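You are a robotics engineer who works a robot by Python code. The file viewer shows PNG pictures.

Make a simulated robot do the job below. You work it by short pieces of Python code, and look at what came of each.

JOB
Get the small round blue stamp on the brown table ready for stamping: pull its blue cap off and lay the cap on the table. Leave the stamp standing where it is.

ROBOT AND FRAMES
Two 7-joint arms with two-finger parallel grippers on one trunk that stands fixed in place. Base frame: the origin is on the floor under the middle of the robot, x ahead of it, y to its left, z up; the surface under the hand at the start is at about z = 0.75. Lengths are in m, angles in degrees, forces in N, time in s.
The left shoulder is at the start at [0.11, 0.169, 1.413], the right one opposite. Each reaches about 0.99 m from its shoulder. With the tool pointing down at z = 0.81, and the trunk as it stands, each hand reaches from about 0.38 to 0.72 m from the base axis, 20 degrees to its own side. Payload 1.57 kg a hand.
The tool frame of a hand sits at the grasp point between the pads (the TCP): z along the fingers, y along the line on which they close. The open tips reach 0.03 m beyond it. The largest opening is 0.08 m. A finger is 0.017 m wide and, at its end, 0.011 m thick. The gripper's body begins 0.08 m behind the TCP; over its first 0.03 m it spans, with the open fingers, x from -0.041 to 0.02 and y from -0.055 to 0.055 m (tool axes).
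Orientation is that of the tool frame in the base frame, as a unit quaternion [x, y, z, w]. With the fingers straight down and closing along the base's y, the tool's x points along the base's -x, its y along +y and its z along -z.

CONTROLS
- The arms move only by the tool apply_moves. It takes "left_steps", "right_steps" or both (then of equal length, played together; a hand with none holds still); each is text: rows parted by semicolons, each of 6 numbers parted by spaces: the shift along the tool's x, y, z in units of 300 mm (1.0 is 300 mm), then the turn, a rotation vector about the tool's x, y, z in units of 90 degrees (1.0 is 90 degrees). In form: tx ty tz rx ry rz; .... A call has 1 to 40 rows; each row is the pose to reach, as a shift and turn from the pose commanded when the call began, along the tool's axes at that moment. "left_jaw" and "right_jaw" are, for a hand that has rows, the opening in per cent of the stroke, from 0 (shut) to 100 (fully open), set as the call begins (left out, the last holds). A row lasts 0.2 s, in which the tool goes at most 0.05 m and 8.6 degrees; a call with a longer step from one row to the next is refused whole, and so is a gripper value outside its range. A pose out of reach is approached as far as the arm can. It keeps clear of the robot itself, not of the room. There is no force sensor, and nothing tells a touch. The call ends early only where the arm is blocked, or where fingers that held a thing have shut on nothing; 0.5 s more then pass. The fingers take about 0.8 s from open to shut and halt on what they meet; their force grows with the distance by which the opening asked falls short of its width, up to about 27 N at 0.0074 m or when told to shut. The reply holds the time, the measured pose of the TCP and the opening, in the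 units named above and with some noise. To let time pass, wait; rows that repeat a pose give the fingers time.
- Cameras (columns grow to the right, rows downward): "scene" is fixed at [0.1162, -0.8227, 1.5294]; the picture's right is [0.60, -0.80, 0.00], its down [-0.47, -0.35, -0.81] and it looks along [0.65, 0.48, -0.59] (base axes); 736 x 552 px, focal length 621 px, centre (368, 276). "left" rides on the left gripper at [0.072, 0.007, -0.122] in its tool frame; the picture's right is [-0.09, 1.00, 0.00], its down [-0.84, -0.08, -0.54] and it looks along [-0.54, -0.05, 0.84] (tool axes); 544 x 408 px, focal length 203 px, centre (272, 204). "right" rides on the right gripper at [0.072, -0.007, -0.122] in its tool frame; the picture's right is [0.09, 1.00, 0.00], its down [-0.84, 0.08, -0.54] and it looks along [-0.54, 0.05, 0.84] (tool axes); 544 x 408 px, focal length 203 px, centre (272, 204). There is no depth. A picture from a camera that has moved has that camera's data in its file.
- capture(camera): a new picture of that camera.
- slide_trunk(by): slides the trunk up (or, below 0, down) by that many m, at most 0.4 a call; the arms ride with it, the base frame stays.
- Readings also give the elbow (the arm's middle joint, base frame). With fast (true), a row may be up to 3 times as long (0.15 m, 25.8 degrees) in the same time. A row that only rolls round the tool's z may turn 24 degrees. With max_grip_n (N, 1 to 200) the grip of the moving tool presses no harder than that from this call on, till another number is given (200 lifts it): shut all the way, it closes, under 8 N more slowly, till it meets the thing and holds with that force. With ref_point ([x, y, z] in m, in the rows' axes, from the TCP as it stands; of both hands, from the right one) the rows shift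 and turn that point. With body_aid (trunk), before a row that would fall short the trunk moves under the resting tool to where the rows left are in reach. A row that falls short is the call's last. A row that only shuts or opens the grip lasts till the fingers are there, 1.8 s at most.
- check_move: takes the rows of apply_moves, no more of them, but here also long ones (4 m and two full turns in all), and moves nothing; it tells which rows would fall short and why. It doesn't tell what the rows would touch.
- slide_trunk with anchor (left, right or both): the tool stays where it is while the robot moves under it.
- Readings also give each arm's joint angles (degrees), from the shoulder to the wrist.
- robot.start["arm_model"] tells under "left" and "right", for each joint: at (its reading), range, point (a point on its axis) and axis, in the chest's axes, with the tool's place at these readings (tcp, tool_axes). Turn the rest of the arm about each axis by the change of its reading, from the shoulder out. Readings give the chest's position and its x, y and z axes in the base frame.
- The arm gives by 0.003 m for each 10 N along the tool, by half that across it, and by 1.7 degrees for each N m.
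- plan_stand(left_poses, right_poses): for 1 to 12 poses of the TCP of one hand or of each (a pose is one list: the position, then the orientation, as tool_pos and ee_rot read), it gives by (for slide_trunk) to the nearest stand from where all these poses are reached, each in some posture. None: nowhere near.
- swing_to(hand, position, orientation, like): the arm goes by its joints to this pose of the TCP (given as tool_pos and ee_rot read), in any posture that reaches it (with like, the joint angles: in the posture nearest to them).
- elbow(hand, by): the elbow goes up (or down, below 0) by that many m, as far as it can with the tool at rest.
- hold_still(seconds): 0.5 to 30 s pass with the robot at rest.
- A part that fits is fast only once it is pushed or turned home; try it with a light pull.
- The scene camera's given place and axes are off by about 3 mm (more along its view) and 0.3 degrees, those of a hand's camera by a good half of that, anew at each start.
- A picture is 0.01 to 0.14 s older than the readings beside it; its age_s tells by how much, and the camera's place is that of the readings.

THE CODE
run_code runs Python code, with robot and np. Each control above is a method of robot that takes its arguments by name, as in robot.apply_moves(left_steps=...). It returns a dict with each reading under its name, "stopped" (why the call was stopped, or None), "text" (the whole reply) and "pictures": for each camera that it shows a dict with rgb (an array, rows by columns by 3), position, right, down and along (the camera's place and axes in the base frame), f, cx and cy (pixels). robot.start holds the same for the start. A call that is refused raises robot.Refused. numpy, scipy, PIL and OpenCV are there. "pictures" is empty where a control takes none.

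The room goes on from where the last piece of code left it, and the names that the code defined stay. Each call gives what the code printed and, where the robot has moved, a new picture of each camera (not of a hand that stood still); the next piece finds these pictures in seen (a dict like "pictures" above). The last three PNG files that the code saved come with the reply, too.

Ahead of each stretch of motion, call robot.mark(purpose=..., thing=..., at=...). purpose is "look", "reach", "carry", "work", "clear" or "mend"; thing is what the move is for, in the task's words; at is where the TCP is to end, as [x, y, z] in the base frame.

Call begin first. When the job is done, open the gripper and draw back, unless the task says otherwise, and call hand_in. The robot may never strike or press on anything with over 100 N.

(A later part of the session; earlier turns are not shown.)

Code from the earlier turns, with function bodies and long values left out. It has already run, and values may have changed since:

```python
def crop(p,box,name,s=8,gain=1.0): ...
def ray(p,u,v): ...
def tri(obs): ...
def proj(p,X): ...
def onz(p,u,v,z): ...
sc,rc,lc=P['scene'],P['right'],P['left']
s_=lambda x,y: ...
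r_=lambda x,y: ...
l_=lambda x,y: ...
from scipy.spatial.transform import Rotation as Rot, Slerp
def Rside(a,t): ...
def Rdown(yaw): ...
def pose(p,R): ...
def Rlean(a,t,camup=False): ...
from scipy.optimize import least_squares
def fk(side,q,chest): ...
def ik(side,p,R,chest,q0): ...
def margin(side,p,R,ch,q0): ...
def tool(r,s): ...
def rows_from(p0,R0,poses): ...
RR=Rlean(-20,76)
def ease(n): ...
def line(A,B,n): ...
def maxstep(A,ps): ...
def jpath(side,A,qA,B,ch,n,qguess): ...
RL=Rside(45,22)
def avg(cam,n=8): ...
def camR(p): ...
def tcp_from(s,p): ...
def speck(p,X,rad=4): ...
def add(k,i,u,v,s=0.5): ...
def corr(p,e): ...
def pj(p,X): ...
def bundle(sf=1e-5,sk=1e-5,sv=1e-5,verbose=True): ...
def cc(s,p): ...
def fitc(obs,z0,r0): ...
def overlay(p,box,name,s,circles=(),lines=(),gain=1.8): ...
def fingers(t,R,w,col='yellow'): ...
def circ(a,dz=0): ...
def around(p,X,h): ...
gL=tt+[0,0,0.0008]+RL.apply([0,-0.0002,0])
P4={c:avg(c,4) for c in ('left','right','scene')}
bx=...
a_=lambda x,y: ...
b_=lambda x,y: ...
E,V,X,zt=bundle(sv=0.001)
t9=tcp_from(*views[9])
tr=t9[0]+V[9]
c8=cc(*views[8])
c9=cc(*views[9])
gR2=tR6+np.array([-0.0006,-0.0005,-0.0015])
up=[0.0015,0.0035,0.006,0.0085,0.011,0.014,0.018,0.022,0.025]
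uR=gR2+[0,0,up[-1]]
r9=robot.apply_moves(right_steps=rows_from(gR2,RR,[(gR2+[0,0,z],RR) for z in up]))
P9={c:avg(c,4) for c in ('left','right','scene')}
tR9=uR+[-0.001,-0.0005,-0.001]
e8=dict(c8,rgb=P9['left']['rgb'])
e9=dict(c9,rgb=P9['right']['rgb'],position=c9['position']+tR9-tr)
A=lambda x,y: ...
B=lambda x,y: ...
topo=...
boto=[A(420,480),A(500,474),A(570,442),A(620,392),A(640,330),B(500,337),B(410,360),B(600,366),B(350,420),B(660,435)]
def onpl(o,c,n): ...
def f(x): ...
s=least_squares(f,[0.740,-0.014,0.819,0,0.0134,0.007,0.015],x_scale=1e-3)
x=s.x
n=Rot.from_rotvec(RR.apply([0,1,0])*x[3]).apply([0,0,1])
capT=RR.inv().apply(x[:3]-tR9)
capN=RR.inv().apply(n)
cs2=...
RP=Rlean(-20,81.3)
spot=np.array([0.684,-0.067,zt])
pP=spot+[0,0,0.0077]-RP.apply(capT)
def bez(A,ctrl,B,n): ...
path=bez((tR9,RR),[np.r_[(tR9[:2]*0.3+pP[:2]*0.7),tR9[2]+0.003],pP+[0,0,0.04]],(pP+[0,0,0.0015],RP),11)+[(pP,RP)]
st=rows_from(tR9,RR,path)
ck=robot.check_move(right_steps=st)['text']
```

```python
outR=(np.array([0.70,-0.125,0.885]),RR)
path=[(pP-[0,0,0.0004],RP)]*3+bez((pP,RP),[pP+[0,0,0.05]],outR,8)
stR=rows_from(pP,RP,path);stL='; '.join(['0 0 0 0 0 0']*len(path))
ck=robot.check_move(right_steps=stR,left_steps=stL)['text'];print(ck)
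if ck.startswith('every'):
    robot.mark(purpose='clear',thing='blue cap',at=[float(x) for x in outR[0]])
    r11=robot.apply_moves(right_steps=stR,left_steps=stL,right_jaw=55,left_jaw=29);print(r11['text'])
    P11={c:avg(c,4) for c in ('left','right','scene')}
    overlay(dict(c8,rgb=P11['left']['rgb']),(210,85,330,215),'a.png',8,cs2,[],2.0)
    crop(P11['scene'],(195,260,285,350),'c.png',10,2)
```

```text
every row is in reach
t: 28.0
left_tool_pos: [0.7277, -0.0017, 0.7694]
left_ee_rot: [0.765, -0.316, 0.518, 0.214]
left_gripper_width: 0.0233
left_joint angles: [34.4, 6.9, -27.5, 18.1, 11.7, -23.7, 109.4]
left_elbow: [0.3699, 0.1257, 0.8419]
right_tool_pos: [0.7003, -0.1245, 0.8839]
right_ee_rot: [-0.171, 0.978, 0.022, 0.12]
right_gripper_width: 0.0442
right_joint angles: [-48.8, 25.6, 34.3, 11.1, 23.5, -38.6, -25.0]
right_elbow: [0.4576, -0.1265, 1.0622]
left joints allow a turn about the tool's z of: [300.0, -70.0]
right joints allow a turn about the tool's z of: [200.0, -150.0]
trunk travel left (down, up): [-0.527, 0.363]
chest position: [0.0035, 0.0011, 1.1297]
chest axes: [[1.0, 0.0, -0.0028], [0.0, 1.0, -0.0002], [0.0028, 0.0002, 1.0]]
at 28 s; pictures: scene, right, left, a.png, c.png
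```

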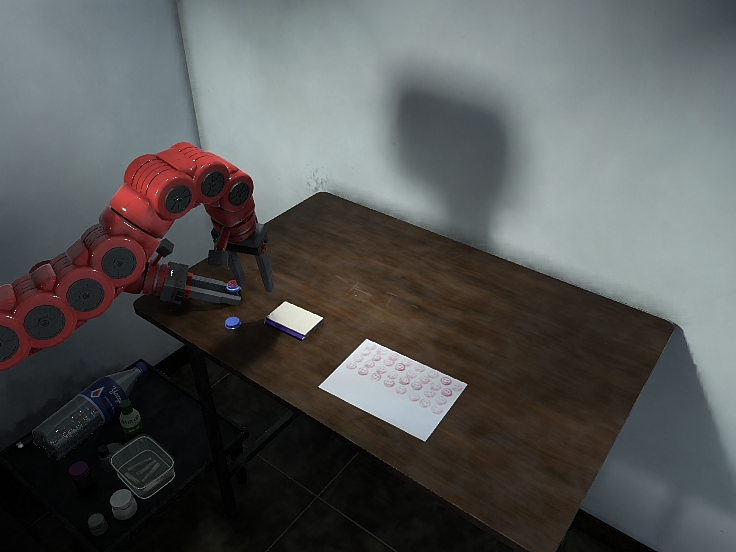

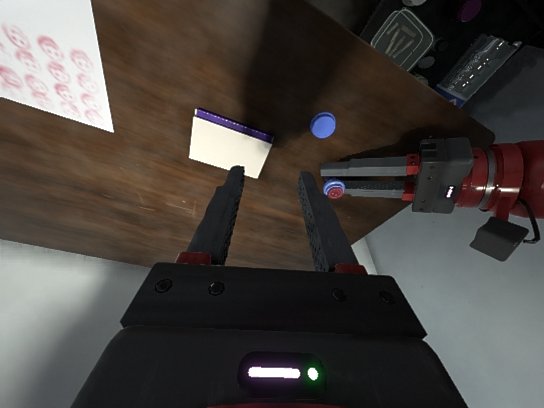

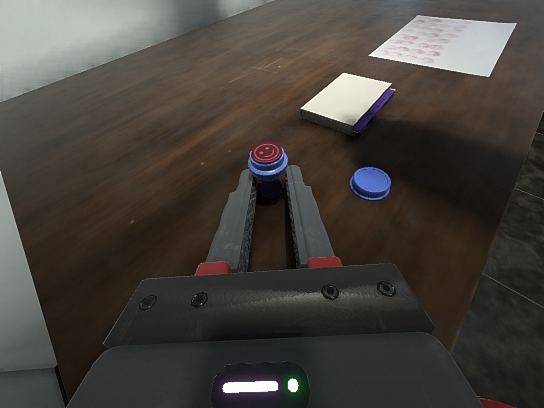

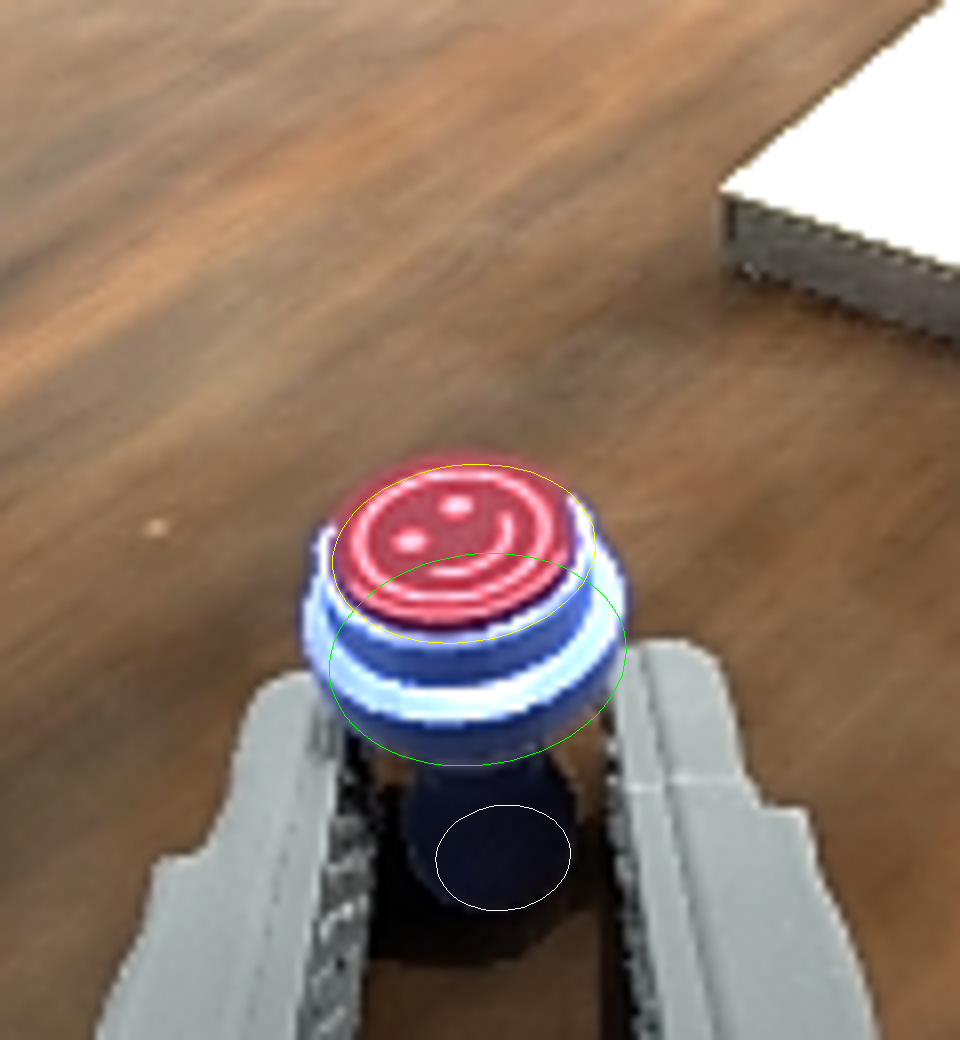

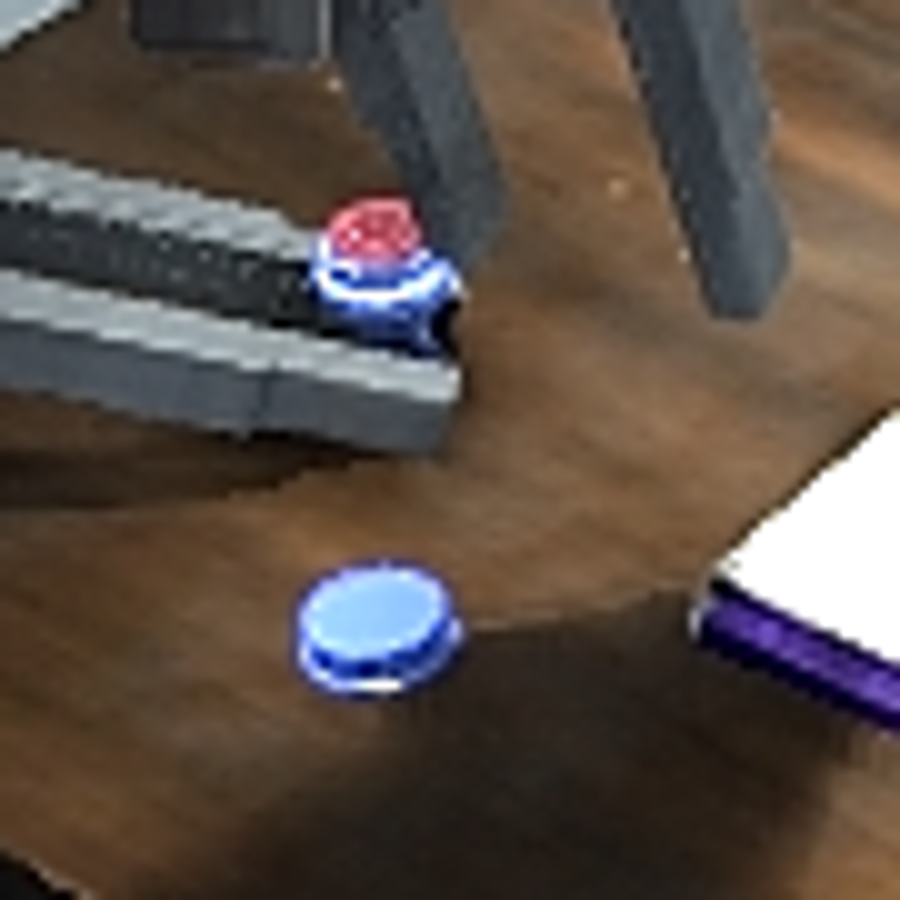

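```python
outL=(gL-RL.apply([0,0,0.07])+[0,0.02,0.035],RL)
path=[(gL,RL)]+bez((gL,RL),[gL-RL.apply([0,0,0.055])],outL,8)
stL=rows_from(gL,RL,path);ck=robot.check_move(left_steps=stL)['text'];print(ck)
if ck.startswith('every'):
    robot.mark(purpose='clear',thing='small round blue stamp',at=[float(x) for x in outL[0]])
    r12=robot.apply_moves(left_steps=stL,left_jaw=80);print(r12['text'])
    P12={c:avg(c,4) for c in ('left','scene')}
    crop(sc,(190,260,350,350),'a.png',7,1.6);crop(P12['scene'],(190,260,350,350),'b.png',7,1.6);crop(P12['left'],(230,100,410,230),'c.png',6,1.6)
```

```text
every row is in reach
t: 31.0
left_tool_pos: [0.682, 0.0653, 0.8309]
left_ee_rot: [0.765, -0.316, 0.518, 0.215]
left_gripper_width: 0.0638
left_joint angles: [31.6, 5.2, -29.1, 26.3, 7.3, -32.9, 111.5]
left_elbow: [0.3546, 0.1342, 0.8673]
right_tool_pos: [0.7004, -0.1243, 0.8842]
right_ee_rot: [-0.171, 0.978, 0.022, 0.12]
right_gripper_width: 0.0442
right_joint angles: [-48.7, 25.6, 34.2, 11.1, 23.5, -38.6, -25.0]
right_elbow: [0.4576, -0.1265, 1.0622]
left joints allow a turn about the tool's z of: [310.0, -60.0]
trunk travel left (down, up): [-0.527, 0.363]
chest position: [0.0036, 0.0011, 1.1297]
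chest axes: [[1.0, 0.0, -0.0029], [0.0, 1.0, -0.0002], [0.0029, 0.0002, 1.0]]
at 31 s; pictures: scene, left, a.png, b.png, c.png
```

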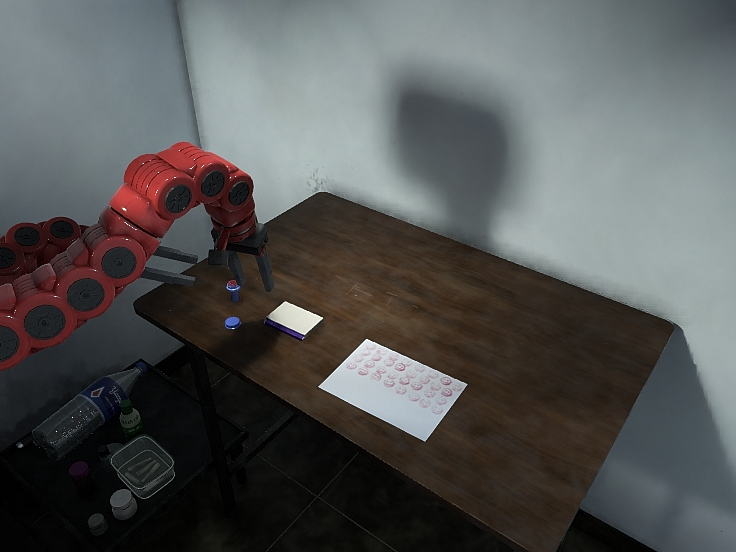

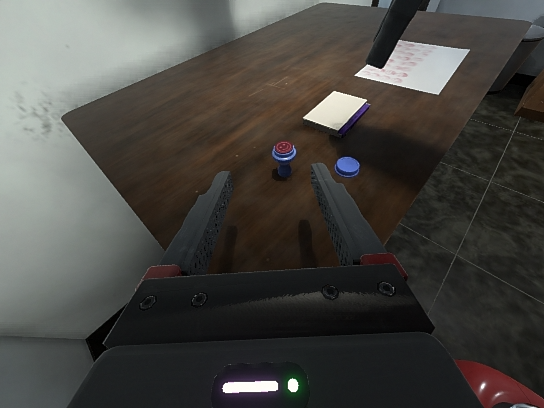

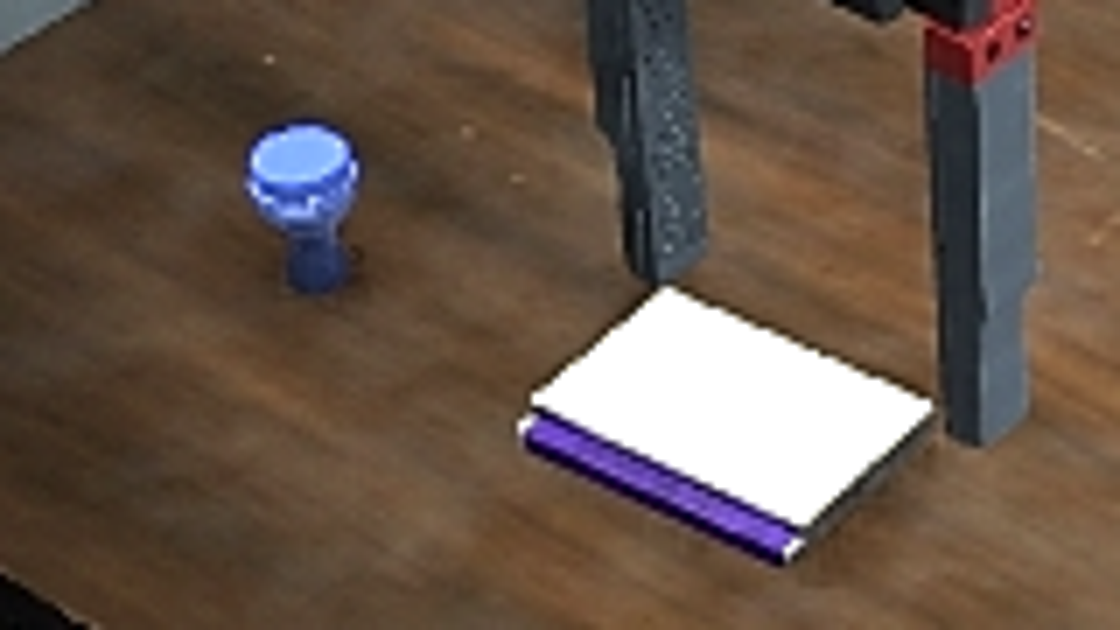

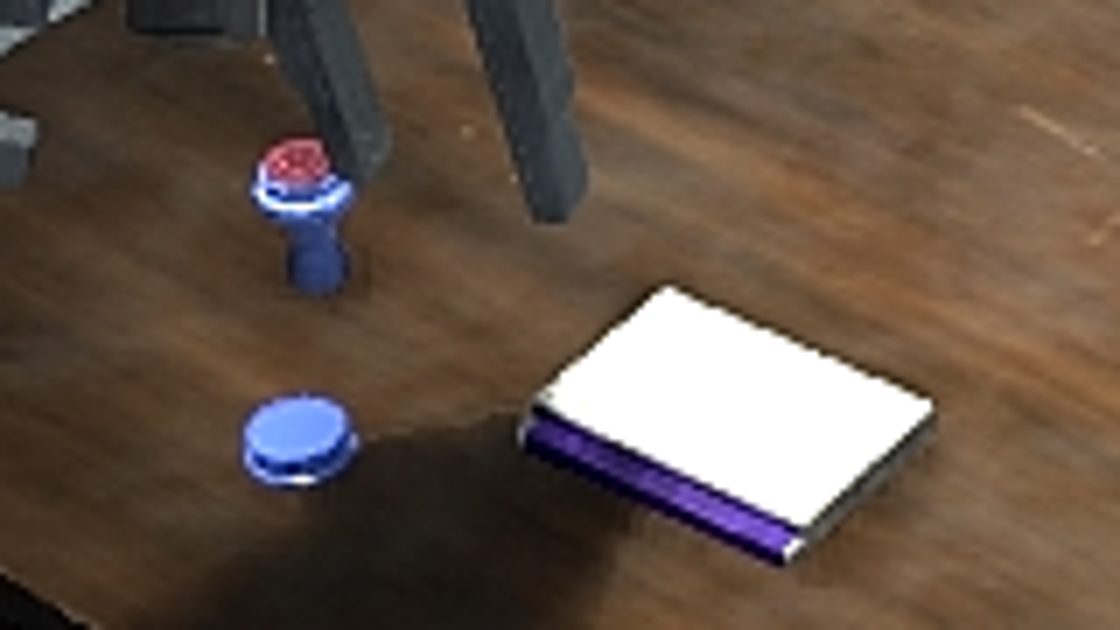

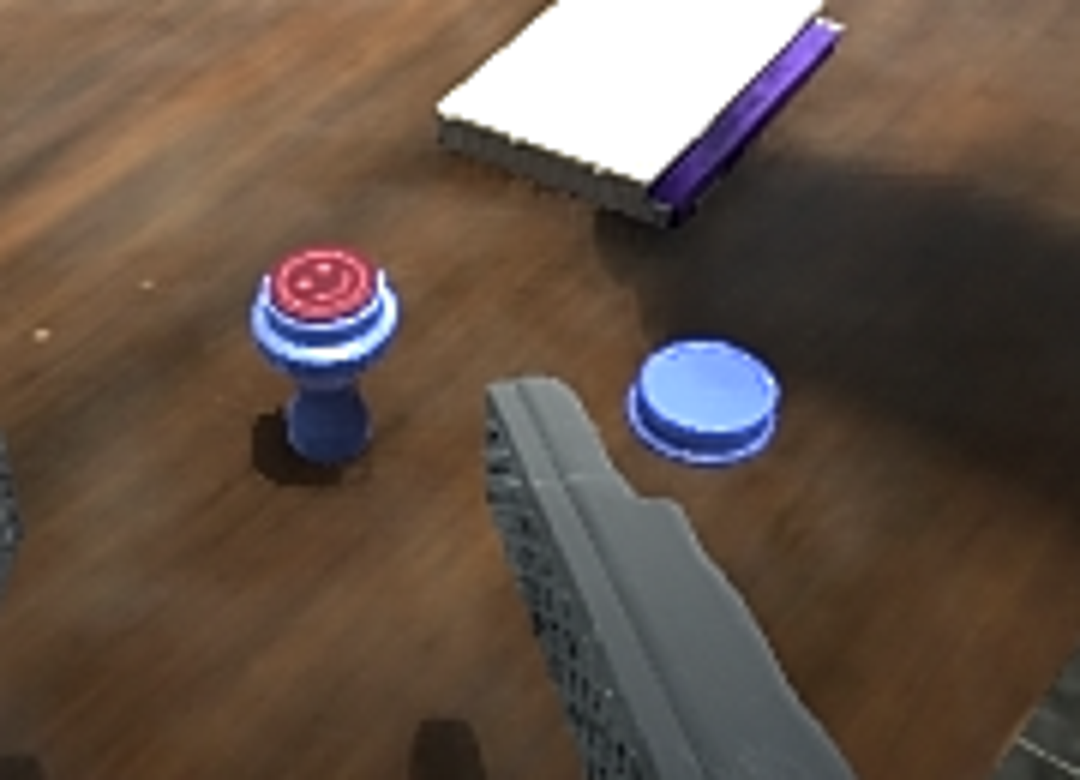

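Request:
hand_in()

```text
Handed in.
```

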